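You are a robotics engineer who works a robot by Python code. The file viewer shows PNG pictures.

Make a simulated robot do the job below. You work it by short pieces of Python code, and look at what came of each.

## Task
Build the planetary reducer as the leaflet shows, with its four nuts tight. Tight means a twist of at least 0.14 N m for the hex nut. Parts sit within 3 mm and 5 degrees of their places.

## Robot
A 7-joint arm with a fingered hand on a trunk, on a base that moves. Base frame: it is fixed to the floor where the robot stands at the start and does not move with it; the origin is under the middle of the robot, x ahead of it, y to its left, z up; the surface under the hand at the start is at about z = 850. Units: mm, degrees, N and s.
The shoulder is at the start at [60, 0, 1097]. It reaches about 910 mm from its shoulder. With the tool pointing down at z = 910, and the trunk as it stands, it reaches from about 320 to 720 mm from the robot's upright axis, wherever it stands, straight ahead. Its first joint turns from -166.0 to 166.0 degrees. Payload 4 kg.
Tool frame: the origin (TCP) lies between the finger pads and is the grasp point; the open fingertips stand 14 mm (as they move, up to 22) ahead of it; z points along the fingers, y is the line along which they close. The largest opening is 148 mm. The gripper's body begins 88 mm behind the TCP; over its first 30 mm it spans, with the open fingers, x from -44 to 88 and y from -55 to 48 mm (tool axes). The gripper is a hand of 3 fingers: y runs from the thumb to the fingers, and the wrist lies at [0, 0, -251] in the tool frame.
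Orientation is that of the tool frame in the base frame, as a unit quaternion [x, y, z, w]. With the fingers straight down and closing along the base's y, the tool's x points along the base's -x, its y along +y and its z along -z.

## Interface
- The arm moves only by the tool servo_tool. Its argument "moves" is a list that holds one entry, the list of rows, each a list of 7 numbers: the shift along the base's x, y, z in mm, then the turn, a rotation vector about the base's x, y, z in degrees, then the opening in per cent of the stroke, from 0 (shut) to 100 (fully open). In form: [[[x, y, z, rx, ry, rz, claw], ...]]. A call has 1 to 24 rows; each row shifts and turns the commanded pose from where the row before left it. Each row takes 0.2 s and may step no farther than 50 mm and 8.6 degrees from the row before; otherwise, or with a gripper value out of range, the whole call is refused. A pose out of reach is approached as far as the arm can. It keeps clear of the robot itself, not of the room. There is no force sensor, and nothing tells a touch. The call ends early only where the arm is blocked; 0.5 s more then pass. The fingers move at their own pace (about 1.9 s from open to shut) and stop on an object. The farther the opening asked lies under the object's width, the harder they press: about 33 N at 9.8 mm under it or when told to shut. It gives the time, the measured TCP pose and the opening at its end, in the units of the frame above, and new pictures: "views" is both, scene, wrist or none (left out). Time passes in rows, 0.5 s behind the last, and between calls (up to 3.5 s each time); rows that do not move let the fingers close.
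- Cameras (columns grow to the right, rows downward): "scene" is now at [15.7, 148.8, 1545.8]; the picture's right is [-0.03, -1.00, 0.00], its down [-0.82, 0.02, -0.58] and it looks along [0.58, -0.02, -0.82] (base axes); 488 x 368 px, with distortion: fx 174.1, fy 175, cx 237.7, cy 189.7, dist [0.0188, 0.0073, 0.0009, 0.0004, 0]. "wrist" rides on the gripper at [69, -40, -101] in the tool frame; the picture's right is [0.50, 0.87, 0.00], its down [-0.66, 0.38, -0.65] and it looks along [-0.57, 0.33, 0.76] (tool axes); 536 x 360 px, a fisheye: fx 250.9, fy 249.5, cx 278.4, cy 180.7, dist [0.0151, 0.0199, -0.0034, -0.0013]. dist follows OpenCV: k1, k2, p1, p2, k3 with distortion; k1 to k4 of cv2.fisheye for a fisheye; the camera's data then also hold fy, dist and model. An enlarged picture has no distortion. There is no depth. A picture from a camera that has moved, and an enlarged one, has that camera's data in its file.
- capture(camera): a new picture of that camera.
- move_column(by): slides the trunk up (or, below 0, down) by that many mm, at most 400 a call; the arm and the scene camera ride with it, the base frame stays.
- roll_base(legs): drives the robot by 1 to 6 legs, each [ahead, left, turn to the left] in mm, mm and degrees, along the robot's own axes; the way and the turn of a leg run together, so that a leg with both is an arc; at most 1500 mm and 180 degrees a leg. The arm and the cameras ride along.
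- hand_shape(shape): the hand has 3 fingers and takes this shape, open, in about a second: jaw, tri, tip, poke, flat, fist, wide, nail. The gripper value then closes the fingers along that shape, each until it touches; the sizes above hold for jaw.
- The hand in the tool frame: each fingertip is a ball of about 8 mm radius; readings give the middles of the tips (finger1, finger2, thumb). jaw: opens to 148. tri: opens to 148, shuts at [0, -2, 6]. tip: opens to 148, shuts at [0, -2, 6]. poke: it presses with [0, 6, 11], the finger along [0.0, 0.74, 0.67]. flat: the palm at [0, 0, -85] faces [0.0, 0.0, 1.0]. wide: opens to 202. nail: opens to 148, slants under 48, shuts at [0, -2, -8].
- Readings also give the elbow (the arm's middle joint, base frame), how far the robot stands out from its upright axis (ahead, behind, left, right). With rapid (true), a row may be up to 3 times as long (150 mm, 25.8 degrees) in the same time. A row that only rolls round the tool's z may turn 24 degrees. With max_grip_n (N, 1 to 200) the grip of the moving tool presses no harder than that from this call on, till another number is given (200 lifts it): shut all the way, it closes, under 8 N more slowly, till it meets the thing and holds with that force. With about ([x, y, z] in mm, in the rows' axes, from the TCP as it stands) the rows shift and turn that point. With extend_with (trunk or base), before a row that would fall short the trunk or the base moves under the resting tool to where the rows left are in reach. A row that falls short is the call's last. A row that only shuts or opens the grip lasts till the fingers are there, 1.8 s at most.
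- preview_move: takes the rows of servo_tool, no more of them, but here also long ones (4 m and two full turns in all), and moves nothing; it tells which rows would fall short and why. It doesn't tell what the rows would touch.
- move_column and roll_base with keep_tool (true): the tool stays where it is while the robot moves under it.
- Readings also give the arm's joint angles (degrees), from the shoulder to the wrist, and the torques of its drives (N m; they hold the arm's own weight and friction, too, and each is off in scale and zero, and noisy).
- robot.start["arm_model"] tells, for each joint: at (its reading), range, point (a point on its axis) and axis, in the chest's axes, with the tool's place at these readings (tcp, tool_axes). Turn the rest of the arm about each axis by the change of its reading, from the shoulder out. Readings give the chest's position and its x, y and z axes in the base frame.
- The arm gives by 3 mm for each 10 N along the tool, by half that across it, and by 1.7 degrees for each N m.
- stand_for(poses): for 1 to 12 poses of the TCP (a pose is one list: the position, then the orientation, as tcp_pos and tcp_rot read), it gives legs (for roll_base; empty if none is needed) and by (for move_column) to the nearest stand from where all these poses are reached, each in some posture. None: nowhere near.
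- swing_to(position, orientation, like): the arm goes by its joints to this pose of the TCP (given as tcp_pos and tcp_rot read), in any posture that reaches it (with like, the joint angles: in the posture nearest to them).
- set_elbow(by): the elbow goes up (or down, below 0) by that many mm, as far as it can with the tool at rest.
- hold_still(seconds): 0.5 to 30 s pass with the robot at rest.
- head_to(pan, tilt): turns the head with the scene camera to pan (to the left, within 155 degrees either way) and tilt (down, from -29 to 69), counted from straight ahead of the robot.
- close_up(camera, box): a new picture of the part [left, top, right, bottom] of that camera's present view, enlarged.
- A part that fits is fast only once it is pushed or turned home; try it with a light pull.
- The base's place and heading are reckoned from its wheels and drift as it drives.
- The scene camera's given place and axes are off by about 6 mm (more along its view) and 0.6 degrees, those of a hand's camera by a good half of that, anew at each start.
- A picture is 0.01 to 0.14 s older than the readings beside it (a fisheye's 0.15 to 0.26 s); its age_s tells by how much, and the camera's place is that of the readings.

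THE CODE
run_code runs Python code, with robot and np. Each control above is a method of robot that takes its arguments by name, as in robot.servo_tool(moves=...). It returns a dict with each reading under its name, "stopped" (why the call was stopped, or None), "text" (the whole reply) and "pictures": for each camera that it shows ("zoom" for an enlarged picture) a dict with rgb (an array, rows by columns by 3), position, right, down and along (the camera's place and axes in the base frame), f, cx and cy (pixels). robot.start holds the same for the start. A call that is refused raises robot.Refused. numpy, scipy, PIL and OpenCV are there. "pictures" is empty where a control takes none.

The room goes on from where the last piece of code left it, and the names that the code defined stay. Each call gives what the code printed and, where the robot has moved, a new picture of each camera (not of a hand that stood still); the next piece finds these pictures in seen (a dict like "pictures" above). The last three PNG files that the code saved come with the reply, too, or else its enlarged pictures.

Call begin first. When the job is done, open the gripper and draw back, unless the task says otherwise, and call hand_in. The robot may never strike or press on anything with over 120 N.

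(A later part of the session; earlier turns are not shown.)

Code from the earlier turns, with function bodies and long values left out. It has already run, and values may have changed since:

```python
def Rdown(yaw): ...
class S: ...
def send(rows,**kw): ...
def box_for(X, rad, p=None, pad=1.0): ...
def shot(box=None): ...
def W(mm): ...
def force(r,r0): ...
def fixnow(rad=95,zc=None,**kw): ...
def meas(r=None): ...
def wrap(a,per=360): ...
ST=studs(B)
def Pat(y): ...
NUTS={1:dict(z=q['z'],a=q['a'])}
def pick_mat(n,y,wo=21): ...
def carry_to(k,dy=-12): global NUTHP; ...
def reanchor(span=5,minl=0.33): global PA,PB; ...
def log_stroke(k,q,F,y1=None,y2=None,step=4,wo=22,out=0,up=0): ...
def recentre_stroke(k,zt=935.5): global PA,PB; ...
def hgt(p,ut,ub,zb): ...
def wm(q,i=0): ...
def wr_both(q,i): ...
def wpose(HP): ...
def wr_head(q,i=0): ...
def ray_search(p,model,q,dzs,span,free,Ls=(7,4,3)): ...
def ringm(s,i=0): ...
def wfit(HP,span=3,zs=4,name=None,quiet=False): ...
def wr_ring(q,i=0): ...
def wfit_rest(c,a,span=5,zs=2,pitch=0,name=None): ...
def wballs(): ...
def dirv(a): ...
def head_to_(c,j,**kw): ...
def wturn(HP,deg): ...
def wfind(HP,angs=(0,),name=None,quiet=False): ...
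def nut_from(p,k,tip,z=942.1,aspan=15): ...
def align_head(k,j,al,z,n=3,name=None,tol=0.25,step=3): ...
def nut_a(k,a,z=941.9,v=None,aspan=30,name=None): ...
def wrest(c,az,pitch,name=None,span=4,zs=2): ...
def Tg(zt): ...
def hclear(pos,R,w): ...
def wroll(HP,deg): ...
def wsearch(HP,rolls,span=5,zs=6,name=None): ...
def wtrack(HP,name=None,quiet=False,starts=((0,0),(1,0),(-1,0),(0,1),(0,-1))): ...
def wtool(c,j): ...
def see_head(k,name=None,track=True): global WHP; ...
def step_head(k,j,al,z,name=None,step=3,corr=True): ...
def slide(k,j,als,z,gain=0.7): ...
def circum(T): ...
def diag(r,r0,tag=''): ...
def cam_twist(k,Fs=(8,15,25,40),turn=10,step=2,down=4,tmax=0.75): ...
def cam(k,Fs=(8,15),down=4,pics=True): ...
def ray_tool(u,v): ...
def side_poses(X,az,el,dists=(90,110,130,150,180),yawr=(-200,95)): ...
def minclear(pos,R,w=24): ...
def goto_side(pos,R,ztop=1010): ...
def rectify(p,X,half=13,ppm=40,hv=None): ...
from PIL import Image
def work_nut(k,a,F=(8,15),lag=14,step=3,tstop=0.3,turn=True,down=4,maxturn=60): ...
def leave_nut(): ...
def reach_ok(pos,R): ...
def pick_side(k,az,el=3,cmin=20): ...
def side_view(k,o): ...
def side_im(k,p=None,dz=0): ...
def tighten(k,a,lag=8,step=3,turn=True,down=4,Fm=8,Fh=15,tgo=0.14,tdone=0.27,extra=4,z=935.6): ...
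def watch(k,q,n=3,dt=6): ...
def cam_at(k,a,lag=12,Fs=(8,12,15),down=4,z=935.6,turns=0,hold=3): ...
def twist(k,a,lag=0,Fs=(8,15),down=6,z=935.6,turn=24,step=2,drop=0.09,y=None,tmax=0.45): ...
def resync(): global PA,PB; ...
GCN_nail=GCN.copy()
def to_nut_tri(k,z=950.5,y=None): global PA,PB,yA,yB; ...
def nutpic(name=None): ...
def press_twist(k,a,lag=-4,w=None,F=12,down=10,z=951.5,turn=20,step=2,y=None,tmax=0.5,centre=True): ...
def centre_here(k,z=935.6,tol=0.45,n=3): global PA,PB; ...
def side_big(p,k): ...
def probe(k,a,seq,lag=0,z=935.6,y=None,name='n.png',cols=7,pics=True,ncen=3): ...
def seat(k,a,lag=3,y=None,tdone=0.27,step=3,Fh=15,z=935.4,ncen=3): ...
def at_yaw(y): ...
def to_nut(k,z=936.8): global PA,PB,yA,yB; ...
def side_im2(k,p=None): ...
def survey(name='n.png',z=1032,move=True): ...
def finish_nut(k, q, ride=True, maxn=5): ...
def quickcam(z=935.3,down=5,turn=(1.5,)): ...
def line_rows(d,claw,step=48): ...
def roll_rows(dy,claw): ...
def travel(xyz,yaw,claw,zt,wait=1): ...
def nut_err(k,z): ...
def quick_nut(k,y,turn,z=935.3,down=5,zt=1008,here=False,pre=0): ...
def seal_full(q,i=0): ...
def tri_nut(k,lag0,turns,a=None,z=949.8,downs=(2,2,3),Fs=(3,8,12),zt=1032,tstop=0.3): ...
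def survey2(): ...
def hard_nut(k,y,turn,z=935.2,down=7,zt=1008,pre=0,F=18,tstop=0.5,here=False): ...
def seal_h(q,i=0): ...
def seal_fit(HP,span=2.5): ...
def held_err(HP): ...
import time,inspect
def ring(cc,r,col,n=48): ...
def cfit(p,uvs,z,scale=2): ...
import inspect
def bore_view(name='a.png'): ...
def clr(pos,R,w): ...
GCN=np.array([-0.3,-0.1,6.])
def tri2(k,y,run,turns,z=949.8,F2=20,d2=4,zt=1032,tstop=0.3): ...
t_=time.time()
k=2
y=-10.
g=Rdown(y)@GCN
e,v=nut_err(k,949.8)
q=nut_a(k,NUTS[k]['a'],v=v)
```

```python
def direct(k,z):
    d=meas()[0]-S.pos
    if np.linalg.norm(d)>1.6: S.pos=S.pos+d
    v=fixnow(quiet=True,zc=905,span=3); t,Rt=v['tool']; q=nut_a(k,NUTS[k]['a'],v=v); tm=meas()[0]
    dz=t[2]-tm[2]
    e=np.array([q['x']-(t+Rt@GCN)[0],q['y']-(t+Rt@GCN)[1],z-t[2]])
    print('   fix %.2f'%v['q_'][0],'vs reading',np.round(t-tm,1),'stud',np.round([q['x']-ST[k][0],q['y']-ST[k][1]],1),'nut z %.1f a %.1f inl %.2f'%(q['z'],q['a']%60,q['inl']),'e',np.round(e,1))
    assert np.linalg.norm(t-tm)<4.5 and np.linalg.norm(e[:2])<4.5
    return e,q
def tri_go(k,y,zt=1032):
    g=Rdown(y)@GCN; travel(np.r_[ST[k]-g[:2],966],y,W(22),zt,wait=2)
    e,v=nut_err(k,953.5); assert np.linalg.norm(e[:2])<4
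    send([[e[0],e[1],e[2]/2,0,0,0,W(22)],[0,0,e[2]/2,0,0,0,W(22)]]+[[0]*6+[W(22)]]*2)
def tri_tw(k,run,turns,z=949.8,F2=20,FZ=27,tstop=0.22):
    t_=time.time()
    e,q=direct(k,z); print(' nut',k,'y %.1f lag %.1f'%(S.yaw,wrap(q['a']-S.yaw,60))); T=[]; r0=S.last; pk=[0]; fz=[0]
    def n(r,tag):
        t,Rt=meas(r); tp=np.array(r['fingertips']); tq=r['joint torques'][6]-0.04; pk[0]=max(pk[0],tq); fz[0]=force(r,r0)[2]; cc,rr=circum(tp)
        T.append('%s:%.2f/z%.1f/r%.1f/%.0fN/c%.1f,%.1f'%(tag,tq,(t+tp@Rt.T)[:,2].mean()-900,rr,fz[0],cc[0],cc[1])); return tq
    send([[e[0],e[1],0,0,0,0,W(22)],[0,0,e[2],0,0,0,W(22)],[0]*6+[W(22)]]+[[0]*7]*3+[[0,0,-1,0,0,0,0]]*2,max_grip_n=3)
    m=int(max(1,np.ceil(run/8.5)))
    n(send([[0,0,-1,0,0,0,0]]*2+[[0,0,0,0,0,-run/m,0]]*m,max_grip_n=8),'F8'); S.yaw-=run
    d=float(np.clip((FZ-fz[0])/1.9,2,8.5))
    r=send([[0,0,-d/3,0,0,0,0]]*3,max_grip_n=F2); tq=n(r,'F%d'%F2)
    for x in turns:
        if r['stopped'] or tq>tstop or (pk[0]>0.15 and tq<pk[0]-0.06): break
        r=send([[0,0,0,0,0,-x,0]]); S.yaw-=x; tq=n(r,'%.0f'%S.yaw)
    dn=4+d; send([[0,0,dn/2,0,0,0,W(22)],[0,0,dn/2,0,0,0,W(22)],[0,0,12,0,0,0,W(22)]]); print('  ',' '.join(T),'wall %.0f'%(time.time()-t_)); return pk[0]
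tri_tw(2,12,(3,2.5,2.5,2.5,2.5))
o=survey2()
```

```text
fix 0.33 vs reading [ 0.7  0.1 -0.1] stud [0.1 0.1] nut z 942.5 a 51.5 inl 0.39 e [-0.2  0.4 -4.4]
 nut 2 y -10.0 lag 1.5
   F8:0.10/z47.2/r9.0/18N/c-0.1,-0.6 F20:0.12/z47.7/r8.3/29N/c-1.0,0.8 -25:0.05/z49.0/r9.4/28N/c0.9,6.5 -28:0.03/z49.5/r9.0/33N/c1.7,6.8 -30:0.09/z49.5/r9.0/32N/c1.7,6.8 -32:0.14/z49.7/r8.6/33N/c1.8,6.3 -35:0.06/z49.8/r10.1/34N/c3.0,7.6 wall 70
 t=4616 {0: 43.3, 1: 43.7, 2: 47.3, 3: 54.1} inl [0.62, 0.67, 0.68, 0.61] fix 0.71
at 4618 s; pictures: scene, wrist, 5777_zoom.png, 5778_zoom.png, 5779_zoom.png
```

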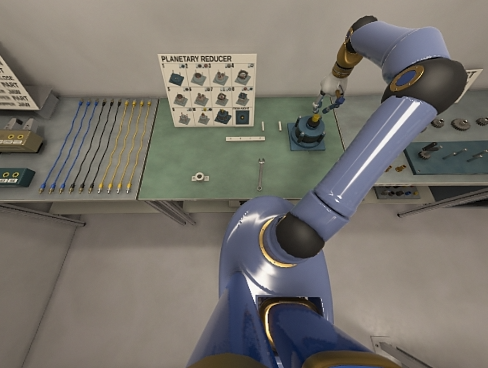

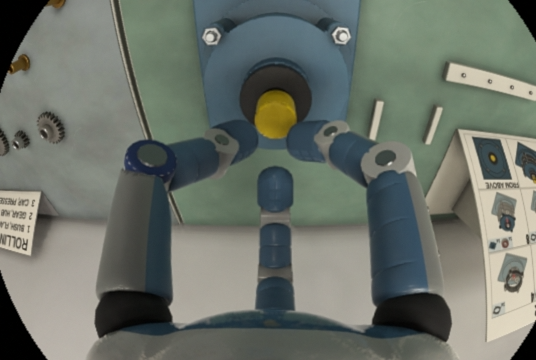

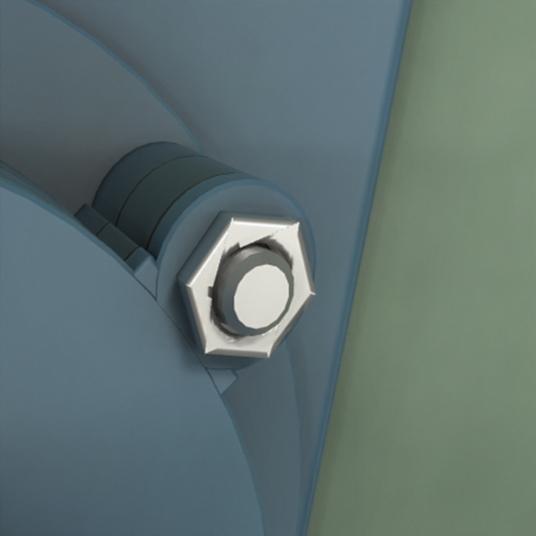

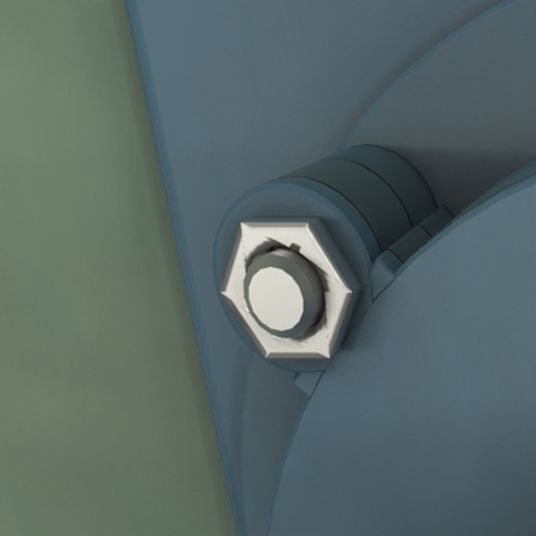

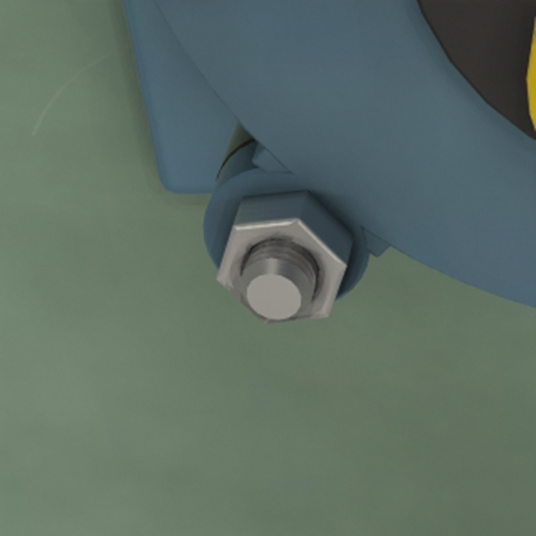

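```python
tri_go(2,-10.)
tri_tw(2,0,(2.5,2.5,2.5,2.5,2.5,2.5,2.5,2.5),tstop=0.24)
o=survey2()
```

```text
(reading)
   fix 0.31 vs reading [1.4 0.2 0.7] stud [1.  0.6] nut z 942.1 a 47.5 inl 0.56 e [-1.   1.3 -3.9]
 nut 2 y -10.0 lag -2.5
   F8:-0.01/z47.6/r8.4/20N/c-0.2,-0.2 F20:-0.05/z48.5/r8.1/32N/c1.6,-0.7 -12:0.07/z48.5/r7.9/28N/c1.6,-0.4 -15:0.11/z48.5/r7.9/31N/c1.6,-0.4 -18:0.08/z48.6/r7.6/30N/c1.2,-0.6 -20:0.14/z48.3/r7.5/28N/c1.0,-0.6 -22:0.13/z48.1/r7.2/27N/c0.5,-0.8 -25:0.09/z48.1/r7.2/27N/c0.5,-0.8 -28:0.14/z48.1/r7.2/27N/c0.5,-0.8 -30:0.13/z48.1/r7.2/27N/c0.5,-0.8 wall 91
 t=4633 {0: 43.3, 1: 44.5, 2: 35.8, 3: 56.9} inl [0.61, 0.64, 0.71, 0.62] fix 0.68
at 4635 s; pictures: scene, wrist, 5803_zoom.png, 5804_zoom.png, 5805_zoom.png
```

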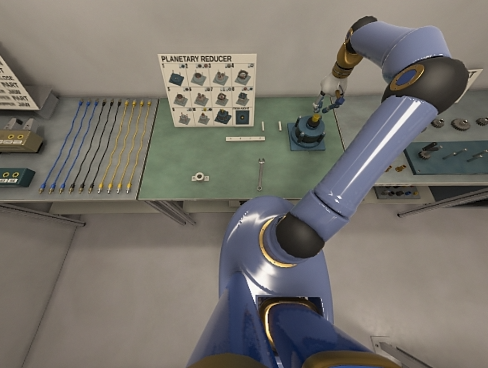

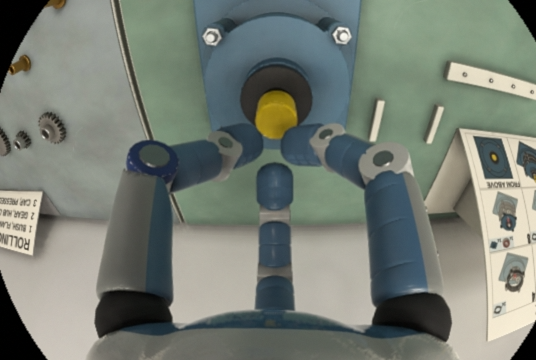

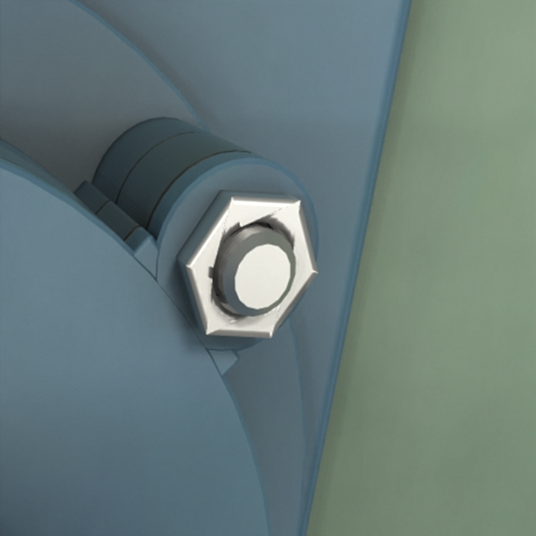

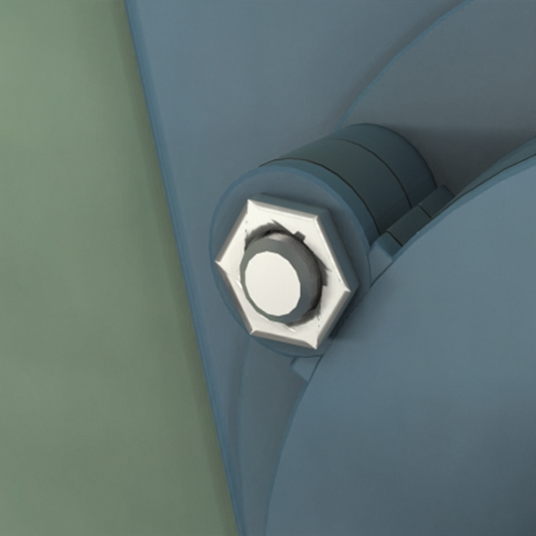

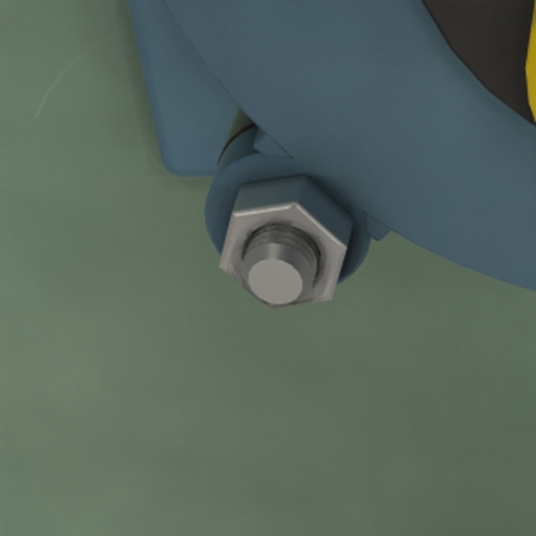

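```python
tri_go(0,-76.)
tri_tw(0,0,(2.5,)*8,tstop=0.26,FZ=31,F2=20)
o=survey2()
```

```text
fix 0.47 vs reading [ 1.6 -0.3 -0.9] stud [ 0.1 -0.1] nut z 942.0 a 43.1 inl 0.61 e [ 0.1  0.1 -4.7]
 nut 0 y -76.0 lag -0.9
   F8:-0.01/z46.1/r7.5/14N/c0.1,1.4 F20:0.02/z45.8/r7.5/31N/c0.1,1.4 -78:0.14/z45.8/r7.5/30N/c0.1,1.4 -81:0.12/z45.8/r7.5/30N/c0.1,1.4 -84:0.03/z50.8/r5.8/39N/c-0.5,1.4 -86:-0.01/z50.3/r6.0/36N/c0.3,1.7 -88:0.07/z50.2/r6.0/38N/c0.3,1.7 -91:0.05/z50.6/r6.0/37N/c0.3,1.7 -94:0.00/z50.6/r6.0/37N/c0.3,1.7 -96:0.00/z50.6/r6.0/36N/c0.3,1.7 wall 71
 t=4652 {0: 39.8, 1: 45.0, 2: 46.8, 3: 59.0} inl [0.54, 0.33, 0.25, 0.55] fix 0.56
at 4654 s; pictures: scene, wrist, 5829_zoom.png, 5830_zoom.png, 5831_zoom.png
```

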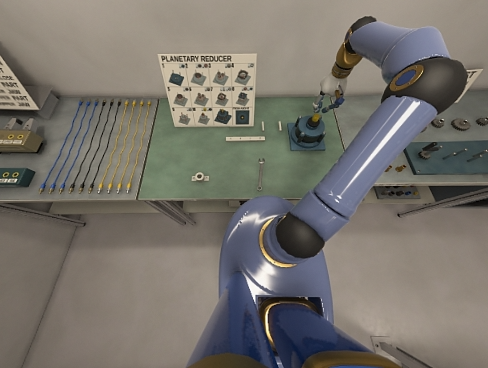

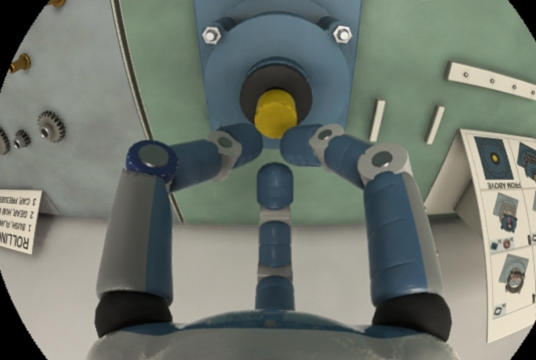

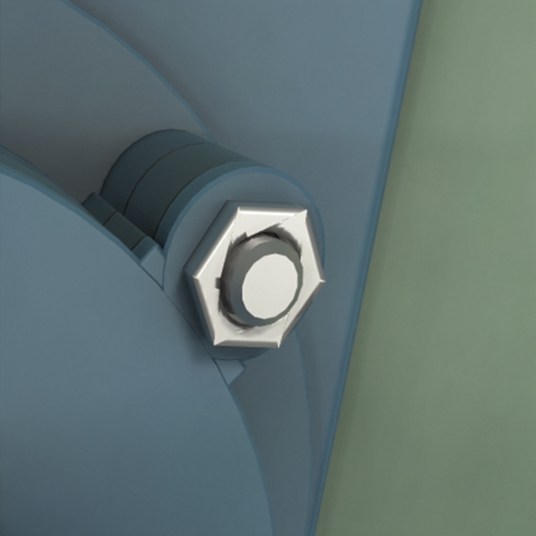

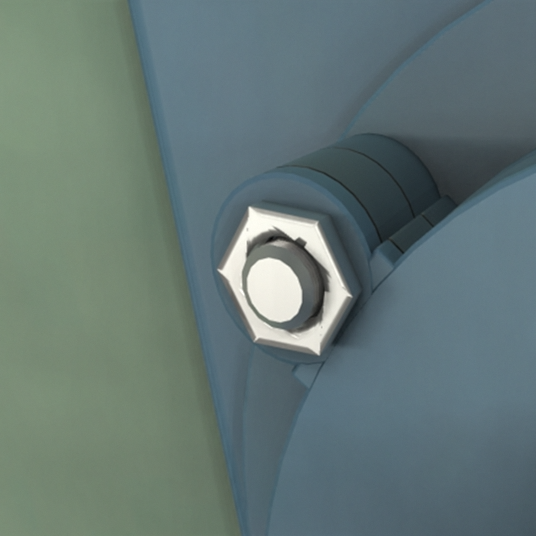

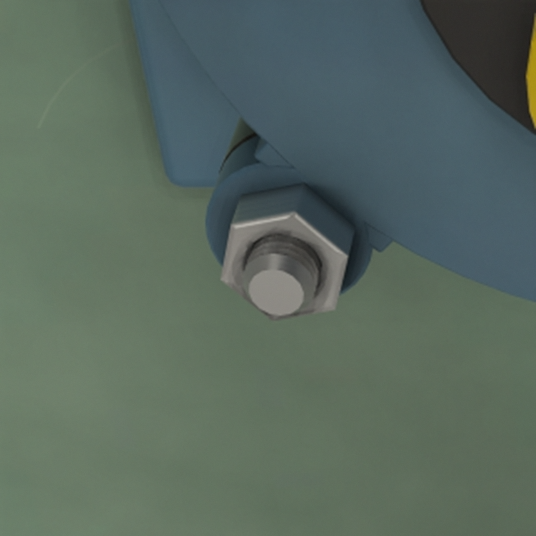

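```python
NUTS[2]['a']=36.
tri_go(3,-180.)
tri_tw(3,0,(3,3,4,4,4,3,2.5,2.5,2.5),tstop=0.26,FZ=27,F2=20)
o=survey2()
```

```text
fix 0.35 vs reading [-0.6  0.1  1.6] stud [-0.1  0.3] nut z 942.8 a 51.1 inl 0.21 e [ 0.   0.5 -3.4]
 nut 3 y -180.0 lag -8.9
   F8:-0.04/z48.1/r7.9/12N/c0.4,2.3 F20:0.02/z46.5/r7.9/29N/c0.4,2.3 -183:0.01/z46.5/r7.9/29N/c0.4,2.3 -186:0.05/z46.5/r7.9/29N/c0.4,2.3 -190:0.03/z46.5/r7.9/28N/c0.4,2.3 -194:0.04/z46.5/r7.9/29N/c0.4,2.3 -198:0.01/z46.5/r7.9/28N/c0.4,2.3 -201:-0.03/z46.5/r7.9/29N/c0.4,2.3 -204:0.22/z46.6/r7.7/28N/c0.2,2.1 -206:0.25/z47.0/r7.1/30N/c0.4,1.4 -208:0.28/z46.8/r7.6/31N/c1.0,1.9 wall 103
 t=4673 {0: 41.1, 1: 46.4, 2: 42.5, 3: 40.3} inl [0.57, 0.35, 0.18, 0.54] fix 0.55
at 4675 s; pictures: scene, wrist, 5856_zoom.png, 5857_zoom.png, 5858_zoom.png
```

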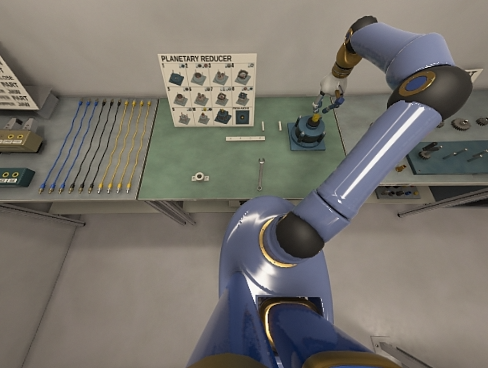

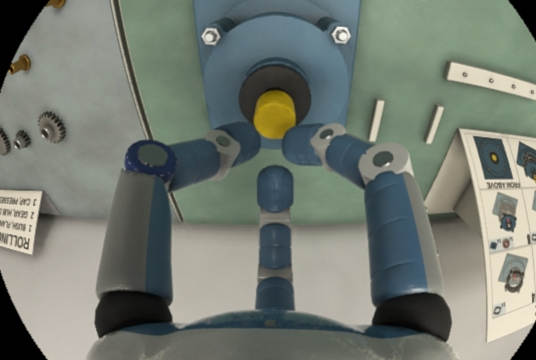

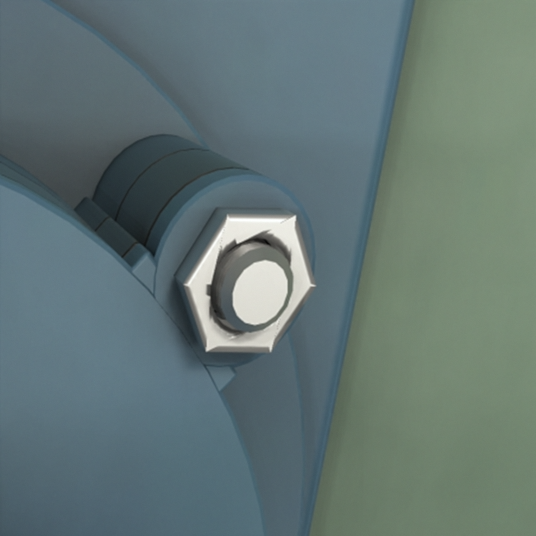

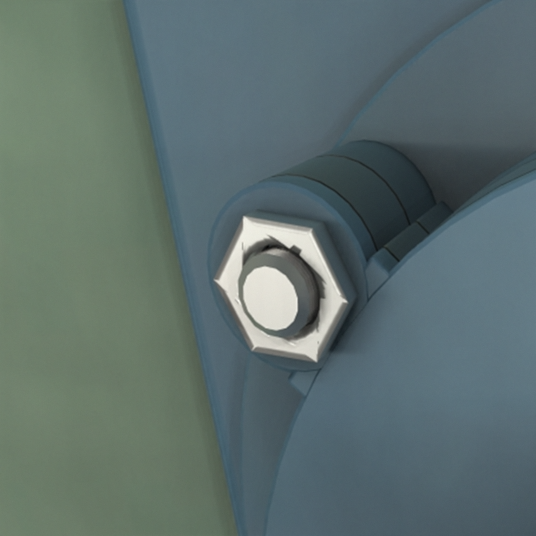

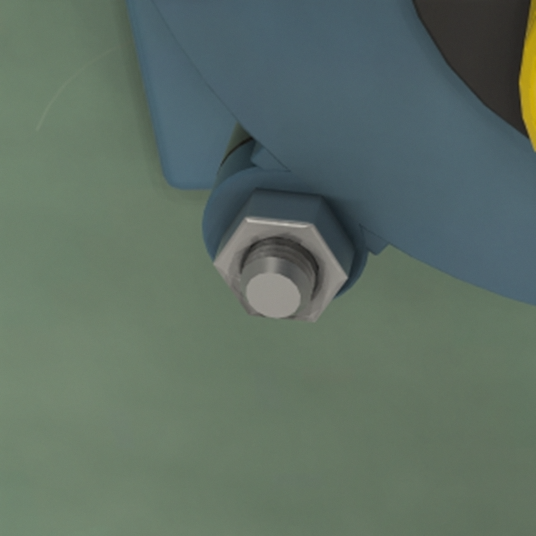

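```python
NUTS[2]['a']=37.; NUTS[1]['a']=45.
S.last=robot.hand_shape(shape='nail'); S.claw=100; GCN=GCN_nail.copy(); send([[0]*6+[W(22)]])
def nail_go(k,y,zt=1032):
    g=Rdown(y)@GCN; travel(np.r_[ST[k]-g[:2],951],y,W(22),zt,wait=2)
    e,q=direct(k,938.5); print(' nut',k,'a %.1f lag %.1f'%(q['a']%60,wrap(q['a']-y,60)))
    send([[e[0],e[1],e[2]/2,0,0,0,W(22)],[0,0,e[2]/2,0,0,0,W(22)],[0]*6+[W(22)]])
def nail_tw(k,turn,z=935.3,down=5,pre=0,tstop=0.22,F=13):
    t_=time.time(); e,q=direct(k,z); T=[]; r0=S.last; print(' lag %.1f'%wrap(q['a']-S.yaw,60)); pk=[0]
    def n(r,tag):
        tq=r['joint torques'][6]-0.04; pk[0]=max(pk[0],tq); T.append('%s:%.2f/r%.1f/%.0fN'%(tag,tq,circum(np.array(r['fingertips']))[1],force(r,r0)[2])); return tq
    send([[e[0],e[1],0,0,0,0,W(22)],[0,0,e[2],0,0,0,W(22)]]+[[0]*7]*3+[[0,0,-down/4,0,0,0,0]]*2,max_grip_n=3)
    m=int(max(1,np.ceil(pre/8.5)))
    n(send([[0]*7]+[[0,0,-down/4,0,0,0,0]]*2+[[0,0,0,0,0,-pre/m,0]]*m,max_grip_n=8),'F8'); S.yaw-=pre; r=send([[0]*7]*2,max_grip_n=F); tq=n(r,'F%d'%F)
    for x in turn:
        if r['stopped'] or tq>tstop or (pk[0]>0.17 and tq<pk[0]-0.06): break
        r=send([[0,0,0,0,0,-x,0]]); S.yaw-=x; tq=n(r,'%.0f'%S.yaw)
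    send([[0]*6+[W(22)],[0,0,down,0,0,0,W(22)],[0,0,10,0,0,0,W(22)]]); print('  ',' '.join(T),'wall %.0f'%(time.time()-t_))
nail_go(2,-28.)
p2=shot(box_for([*ST[2],945],50)); Image.fromarray((255*(p2['rgb']/255.)**0.7).astype(np.uint8)).resize((804,804),Image.LANCZOS).save('b.png')
```

```text
   fix 0.37 vs reading [1.2 0.2 2.2] stud [-0.1 -0. ] nut z 941.6 a 37.6 inl 0.17 e [ -0.2  -0.5 -14.3]
 nut 2 a 37.6 lag 5.6
at 4682 s; pictures: scene, wrist, b.png
```

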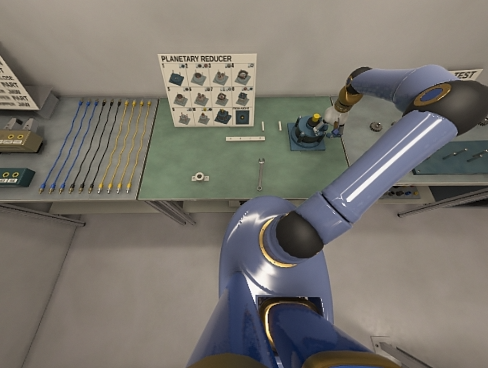

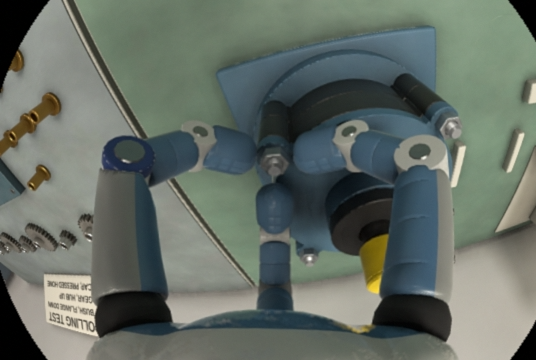

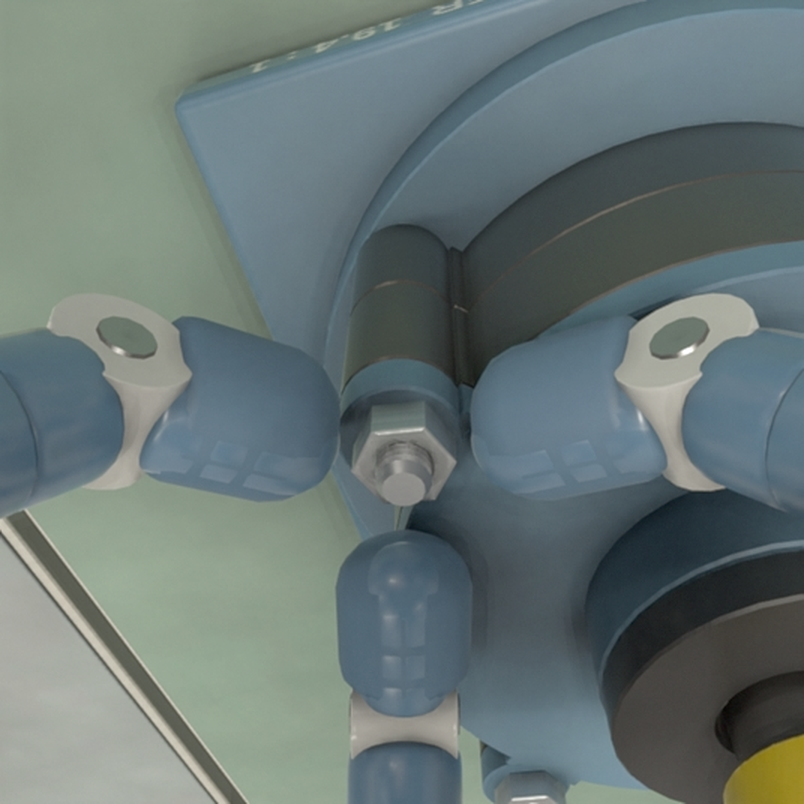

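```python
nail_tw(2,(2,2,2,2),pre=3)
o=survey2()
```

```text
fix 0.28 vs reading [2.8 2.7 2.1] stud [-0.1 -0.1] nut z 942.4 a 31.7 inl 0.18 e [-0.4 -1.8 -3.6]
 lag -0.3
   F8:-0.10/r9.9/11N F13:-0.06/r7.2/7N -33:-0.07/r6.7/13N -35:0.03/r5.7/9N -37:0.00/r4.9/10N -39:-0.02/r7.3/16N wall 322
 t=4694 {0: 43.3, 1: 48.8, 2: 53.6, 3: 56.4} inl [0.61, 0.7, 0.6, 0.57] fix 0.68
at 4697 s; pictures: scene, wrist, 5883_zoom.png, 5884_zoom.png, 5885_zoom.png
```

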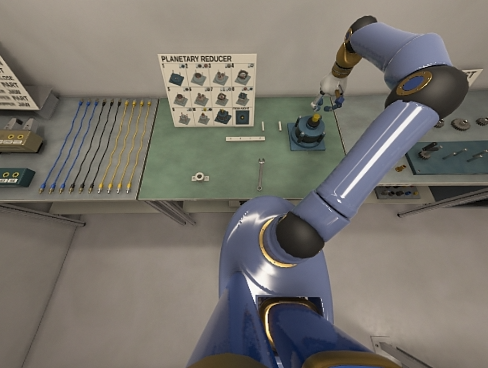

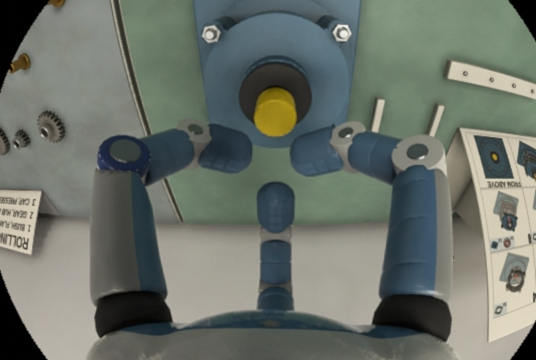

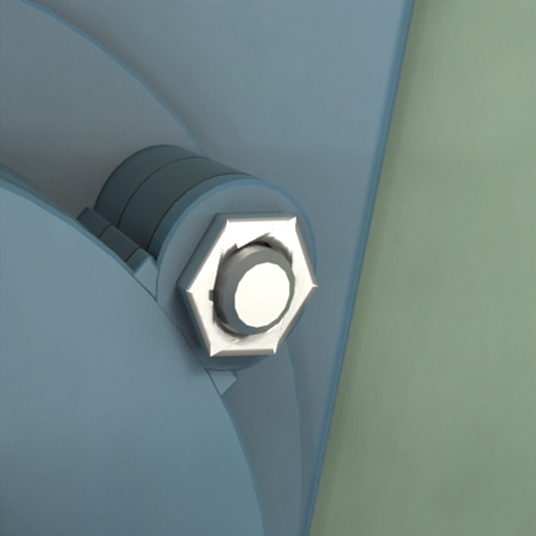

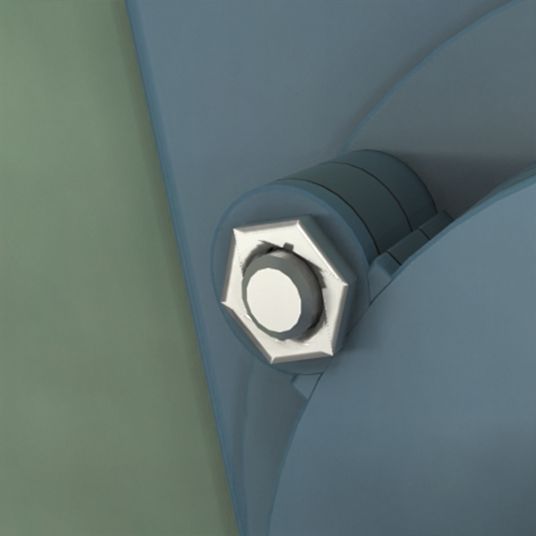

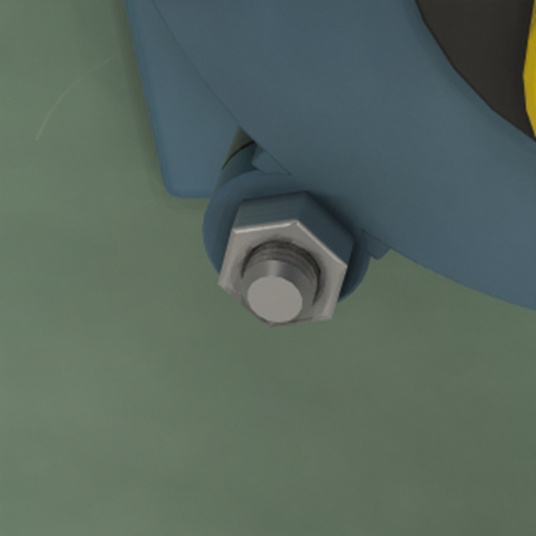

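```python
S.last=robot.hand_shape(shape='tri'); S.claw=100; GCN=np.array([-0.3,-0.1,6.]); send([[0]*6+[W(22)]])
tri_go(2,-8.)
tri_tw(2,0,(4,4,4,3,2.5,2.5,2.5,2.5),tstop=0.23,FZ=33,F2=12.5)
o=survey2()
```

```text
fix 0.30 vs reading [ 0.4  0.5 -0.1] stud [0.1 0.1] nut z 942.2 a 53.5 inl 0.57 e [-0.5  0.8 -3.2]
 nut 2 y -8.0 lag 1.5
   F8:0.04/z47.8/r7.9/21N/c-1.0,1.6 F12:0.02/z47.7/r7.9/36N/c-1.0,1.6 -12:0.10/z47.9/r7.9/35N/c-1.0,1.6 -16:0.12/z48.0/r7.9/36N/c-1.0,1.6 -20:0.05/z48.3/r7.4/35N/c-1.4,1.1 -23:0.06/z49.1/r6.4/36N/c-1.8,-0.0 -26:0.08/z49.7/r6.5/35N/c-1.3,0.2 -28:0.05/z49.7/r6.1/35N/c-0.9,-0.1 -30:0.11/z49.7/r6.1/37N/c-0.9,-0.1 -33:0.14/z50.0/r6.2/38N/c-0.6,-0.0 wall 105
 t=4717 {0: 44.5, 1: 49.5, 2: 46.5, 3: 59.5} inl [0.57, 0.64, 0.68, 0.57] fix 0.71
at 4720 s; pictures: scene, wrist, 5911_zoom.png, 5912_zoom.png, 5913_zoom.png
```

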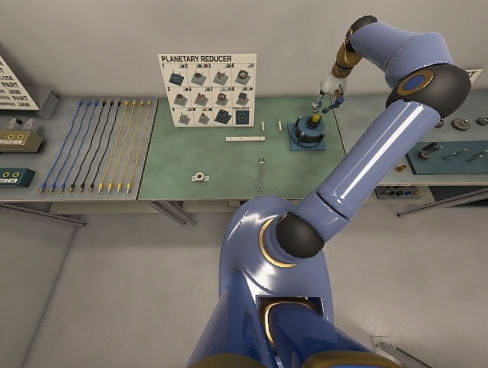

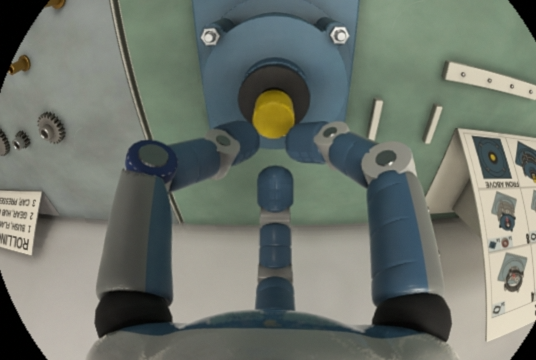

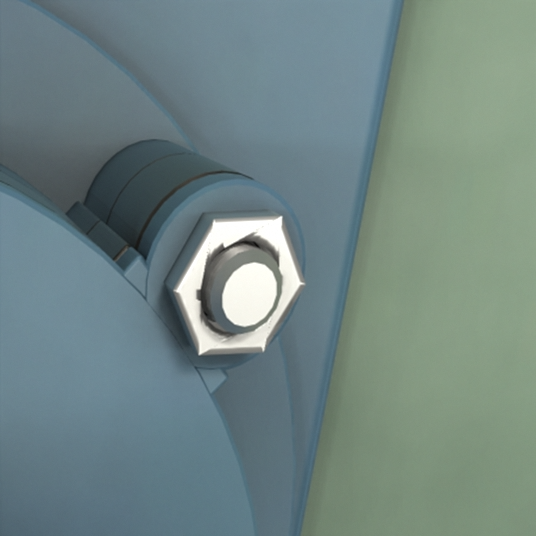

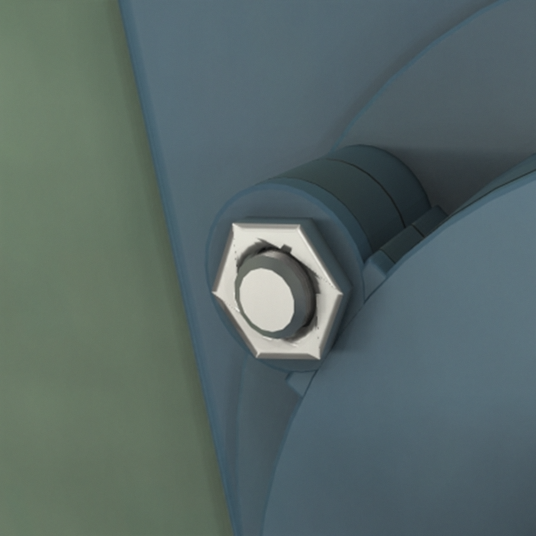

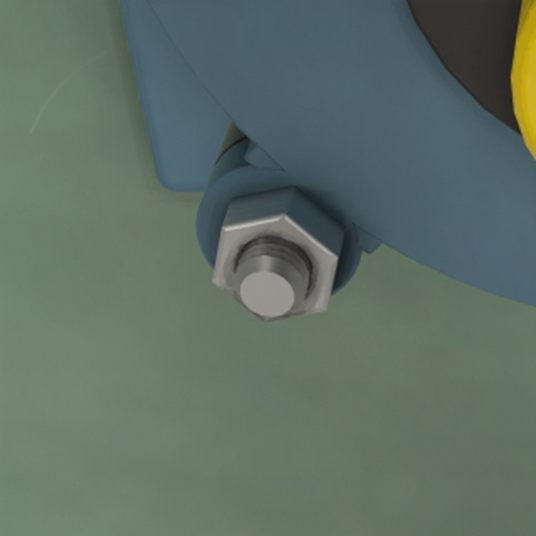

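```python
t_=time.time()
tri_go(2,-14.)
e,q=direct(2,950.0); r0=S.last
def log(r,tag):
    t,Rt=meas(r); tp=np.array(r['fingertips']); tq=r['joint torques'][6]-0.04; cc,rr=circum(tp); fz=force(r,r0)[2]
    print('  %s: tq %.2f z %.1f r %.1f w %.1f %.0fN c %.1f,%.1f  (%.0fs)'%(tag,tq,(t+tp@Rt.T)[:,2].mean()-900,rr,r['gripper_width'],fz,cc[0],cc[1],time.time()-t_)); return tq,fz
log(send([[e[0],e[1],0,0,0,0,W(22)],[0,0,e[2],0,0,0,W(22)],[0]*6+[W(17)]],max_grip_n=200),'w17')
log(send([[0]*6+[W(12)]]),'w12')
log(send([[0]*6+[W(8.5)]]),'w8.5')
p2=shot(box_for([*ST[2],942],22)); Image.fromarray((255*(p2['rgb']/255.)**0.7).astype(np.uint8)).resize((804,804),Image.LANCZOS).save('b.png')
```

```text
(reading)
   fix 0.31 vs reading [2.1 0.2 0.1] stud [1.  0.4] nut z 942.5 a 46.6 inl 0.55 e [-0.9  0.2 -4. ]
  w17: tq 0.01 z 43.7 r 15.9 w 15.4 1N c -0.1,-0.9  (30s)
  w12: tq -0.03 z 48.6 r 9.4 w 13.4 4N c -0.5,-0.1  (47s)
  w8.5: tq 0.01 z 48.4 r 8.9 w 13.6 5N c 0.4,-0.6  (52s)
at 4726 s; pictures: scene, wrist, b.png
```

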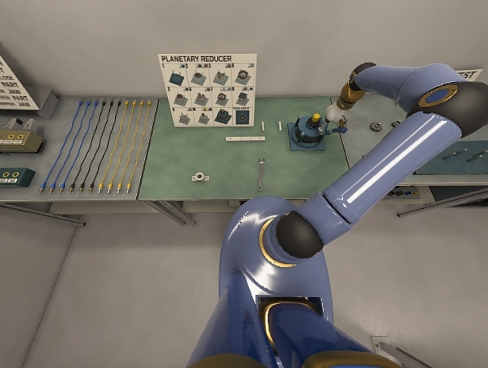

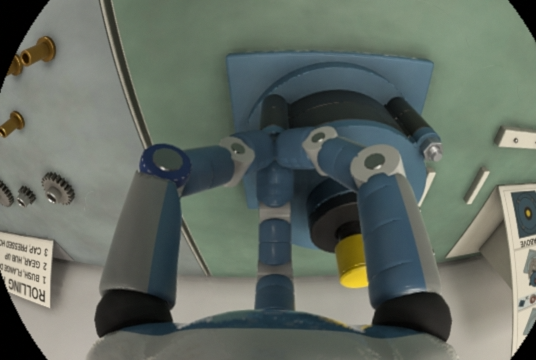

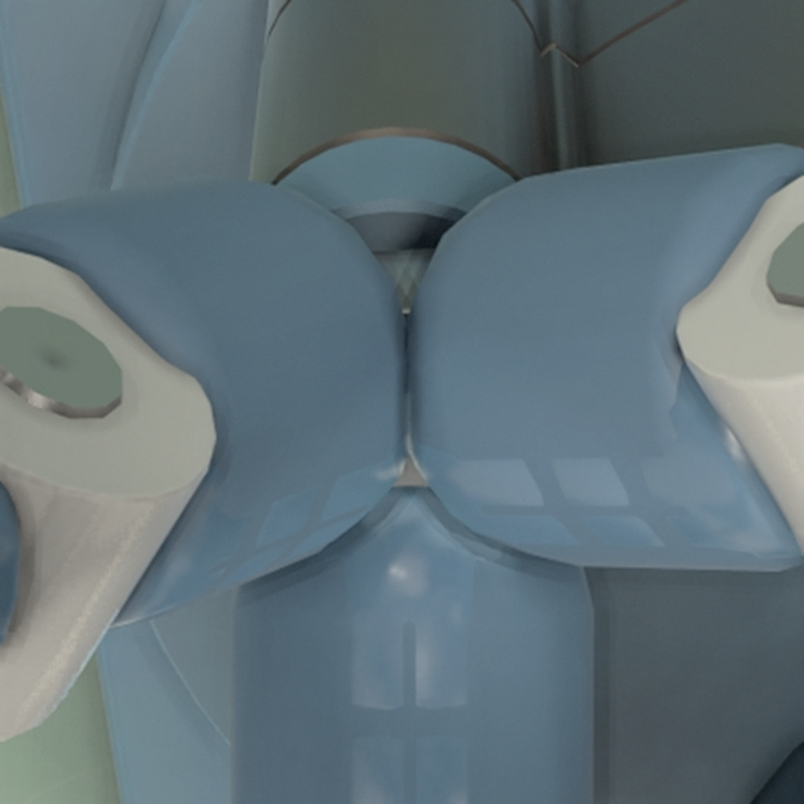

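```python
t_=time.time(); cw=W(8.5)
log(send([[0,0,-2.5,0,0,0,cw]]*2),'d5')
tq,fz=log(send([[0,0,-2.5,0,0,0,cw]]*2),'d10')
dn=10
if fz<26:
    d=min((30-fz)/2.2,5); dn+=d; tq,fz=log(send([[0,0,-d,0,0,0,cw]]),'d%.0f'%dn)
for x in (3,3,3,3,2.5,2.5):
    r=send([[0,0,0,0,0,-x,cw]]); S.yaw-=x; tq,fz=log(r,'%.1f'%S.yaw)
    if r['stopped'] or tq>0.24: break
```

```text
d5: tq 0.06 z 48.0 r 8.3 w 13.1 15N c 0.3,0.8  (6s)
  d10: tq 0.02 z 47.6 r 8.4 w 14.6 27N c 0.4,0.8  (11s)
  -17.0: tq 0.05 z 47.6 r 8.4 w 14.7 28N c 0.4,0.8  (15s)
  -20.0: tq 0.07 z 47.9 r 8.2 w 14.7 28N c 0.6,0.6  (18s)
  -23.0: tq 0.10 z 47.5 r 8.8 w 14.7 26N c -0.3,1.3  (22s)
  -26.0: tq 0.08 z 47.9 r 8.6 w 14.7 26N c 0.0,1.1  (26s)
  -28.5: tq 0.19 z 47.6 r 8.5 w 14.6 28N c 0.2,1.0  (30s)
  -31.0: tq 0.21 z 47.7 r 8.5 w 14.6 27N c 0.2,1.0  (36s)
at 4731 s; pictures: scene, wrist
```

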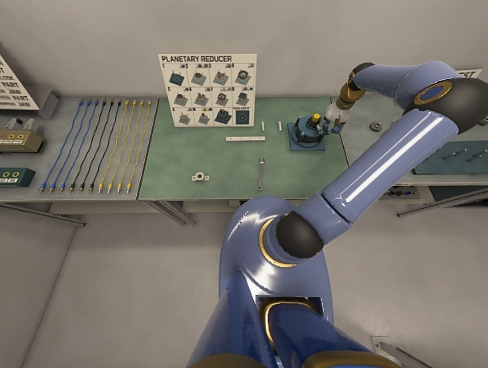

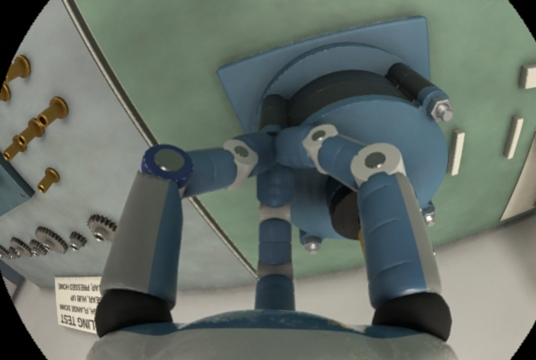

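```python
t_=time.time()
for dz,x in ((1.5,1.5),(0,2)):
    r=send([[0,0,-dz,0,0,-x,cw]]); S.yaw-=x; dn+=dz; tq,fz=log(r,'%.1f'%S.yaw)
    if r['stopped'] or tq>0.25 or tq<0.15: break
def let_go(dn): send([[0,0,dn*0.6,0,0,0,cw],[0,0,dn*0.4+3,0,0,0,W(22)],[0,0,12,0,0,0,W(22)]])
let_go(dn)
def tri_w(k,turns,z=951.5,tstop=0.24,FZ=29):
    global r0,t_
    t_=time.time(); e,q=direct(k,z); r0=S.last; print(' nut',k,'y %.1f lag %.1f'%(S.yaw,wrap(q['a']-S.yaw,60)))
    send([[e[0],e[1],0,0,0,0,W(22)],[0,0,e[2],0,0,0,W(22)],[0]*6+[W(17)]],max_grip_n=200)
    send([[0]*6+[W(12)]]); log(send([[0]*6+[cw]]),'w')
    dn=10; tq,fz=log(send([[0,0,-2.5,0,0,0,cw]]*4),'d10')
    if fz<FZ-3:
        d=min((FZ-fz)/2.2,5); dn+=d; tq,fz=log(send([[0,0,-d,0,0,0,cw]]),'d%.0f'%dn)
    pk=0; n=0
    for x in turns:
        r=send([[0,0,0,0,0,-x,cw]]); S.yaw-=x; tq,fz=log(r,'%.1f'%S.yaw); pk=max(pk,tq); n+=tq>0.18
        if r['stopped'] or tq>tstop or n>=3 or (pk>0.17 and tq<pk-0.07): break
    let_go(dn); return pk
tri_go(0,-75.)
tri_w(0,(3,2.5,2.5,2.5,2.5,2.5,2.5),z=950)
o=survey2()
```

```text
-32.5: tq 0.21 z 47.6 r 9.3 w 14.7 31N c -0.0,1.8  (4s)
  -34.5: tq 0.25 z 47.8 r 8.8 w 14.7 30N c 0.6,1.2  (7s)
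   fix 0.43 vs reading [ 1.  -0.2 -0.7] stud [ 0.1 -0.1] nut z 941.9 a 45.3 inl 0.61 e [ 0.1 -0.1 -2.9]
 nut 0 y -75.0 lag 0.3
  w: tq 0.00 z 48.6 r 8.6 w 12.2 2N c -0.7,-0.3  (17s)
  d10: tq 0.03 z 47.6 r 9.0 w 13.9 23N c -1.0,-0.6  (25s)
  d13: tq 0.03 z 48.6 r 8.4 w 13.9 27N c -0.9,1.0  (30s)
  -78.0: tq 0.15 z 48.3 r 8.3 w 13.6 28N c -1.1,0.9  (34s)
  -80.5: tq 0.16 z 48.2 r 8.3 w 13.6 27N c -1.1,0.9  (39s)
  -83.0: tq 0.19 z 49.4 r 8.6 w 13.6 27N c -0.7,1.2  (44s)
  -85.5: tq 0.20 z 49.4 r 8.6 w 13.6 27N c -0.7,1.2  (48s)
  -88.0: tq 0.18 z 49.4 r 8.6 w 13.6 27N c -0.7,1.2  (52s)
  -90.5: tq 0.18 z 49.6 r 8.4 w 13.6 26N c -0.4,1.0  (57s)
  -93.0: tq 0.21 z 49.7 r 8.4 w 13.6 27N c -0.4,1.0  (61s)
 t=4750 {0: 32.1, 1: 42.5, 2: 36.4, 3: 2.0} inl [0.53, 0.25, 0.38, 0.5] fix 0.58
at 4752 s; pictures: scene, wrist, 5960_zoom.png, 5961_zoom.png, 5962_zoom.png
```

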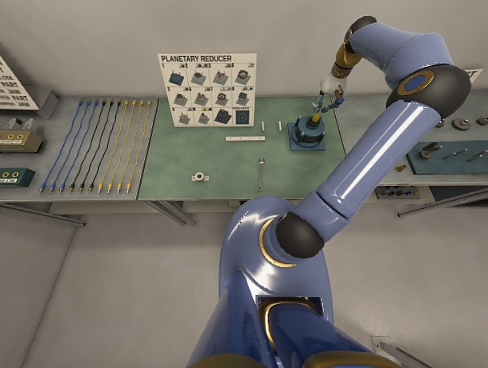

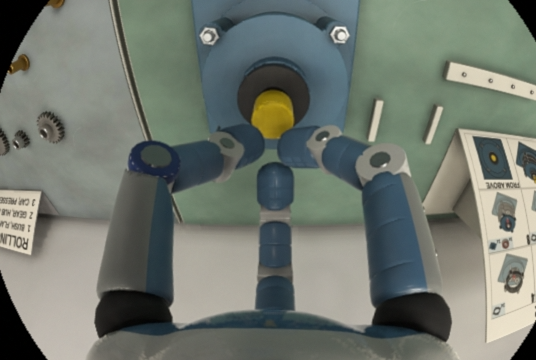

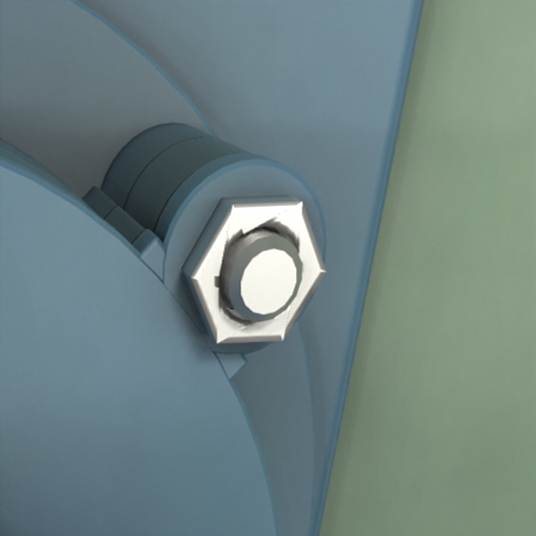

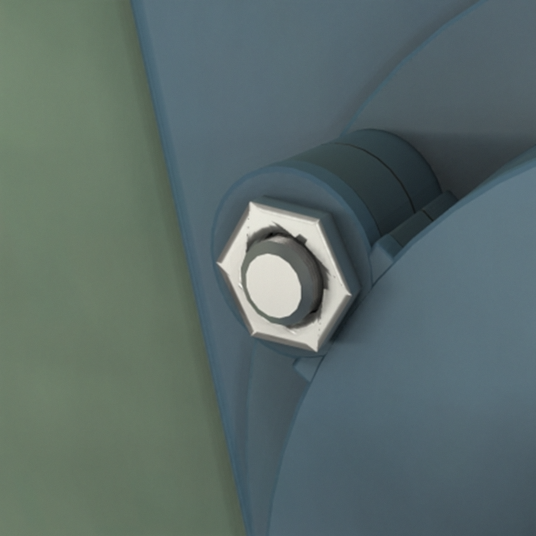

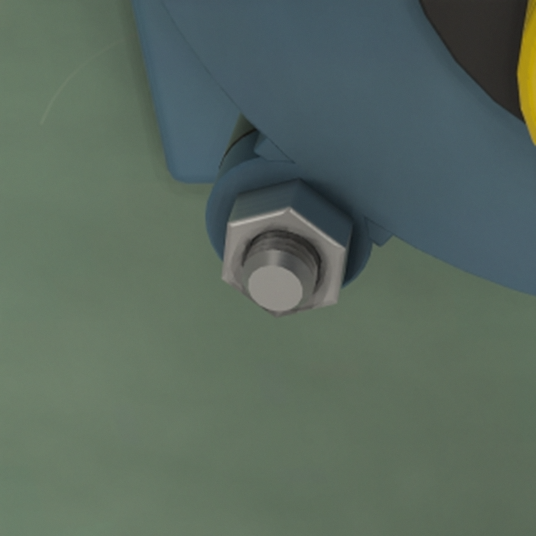

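```python
def tri_w(k,turns,z=950,tstop=0.26,FZ=30):
    global r0,t_
    t_=time.time(); e,q=direct(k,z); r0=S.last; print(' nut',k,'y %.1f lag %.1f'%(S.yaw,wrap(q['a']-S.yaw,60)))
    send([[e[0],e[1],0,0,0,0,W(22)],[0,0,e[2],0,0,0,W(22)],[0]*6+[W(17)]],max_grip_n=200)
    send([[0]*6+[W(12)]]); log(send([[0]*6+[cw]]),'w')
    dn=10; tq,fz=log(send([[0,0,-2.5,0,0,0,cw]]*4),'d10')
    if fz<FZ-3:
        d=min((FZ-fz)/2.2,5); dn+=d; tq,fz=log(send([[0,0,-d,0,0,0,cw]]),'d%.0f'%dn)
    pk=0
    for x in turns:
        r=send([[0,0,0,0,0,-x,cw]]); S.yaw-=x; tq,fz=log(r,'%.1f'%S.yaw); pk=max(pk,tq)
        if r['stopped'] or tq>tstop or (pk>0.17 and tq<pk-0.08): break
    let_go(dn); return pk
NUTS[1]['a']=50.
tri_go(1,-9.)
tri_w(1,(3,3,2.5,2.5,2.5,2.5,2.5))
o=survey2()
```

```text
(reading)
   fix 0.33 vs reading [0.8 0.2 0.5] stud [0.1 0.1] nut z 941.9 a 49.5 inl 0.64 e [ 0.7 -0.4 -2.6]
 nut 1 y -9.0 lag -1.5
  w: tq -0.05 z 46.9 r 8.6 w 9.3 2N c -0.3,-0.8  (33s)
  d10: tq -0.03 z 45.8 r 8.5 w 11.8 25N c -0.1,-0.9  (42s)
  d12: tq 0.00 z 45.8 r 8.5 w 11.6 28N c -0.1,-0.9  (46s)
  -12.0: tq 0.06 z 45.7 r 8.5 w 11.6 29N c -0.1,-0.9  (48s)
  -15.0: tq 0.00 z 46.0 r 8.9 w 11.7 27N c -0.2,-0.5  (53s)
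  -17.5: tq 0.06 z 46.1 r 8.9 w 11.7 28N c -0.2,-0.5  (57s)
  -20.0: tq 0.03 z 46.0 r 8.9 w 11.7 27N c -0.2,-0.5  (60s)
  -22.5: tq 0.13 z 46.6 r 8.2 w 11.7 27N c -0.3,0.7  (63s)
  -25.0: tq 0.12 z 46.6 r 8.2 w 11.6 28N c -0.3,0.7  (67s)
  -27.5: tq 0.12 z 46.7 r 8.5 w 11.8 27N c 1.4,0.7  (71s)
 t=4767 {0: 33.0, 1: 43.5, 2: 43.5, 3: 4.4} inl [0.57, 0.68, 0.4, 0.54] fix 0.70
at 4770 s; pictures: scene, wrist, 5987_zoom.png, 5988_zoom.png, 5989_zoom.png
```

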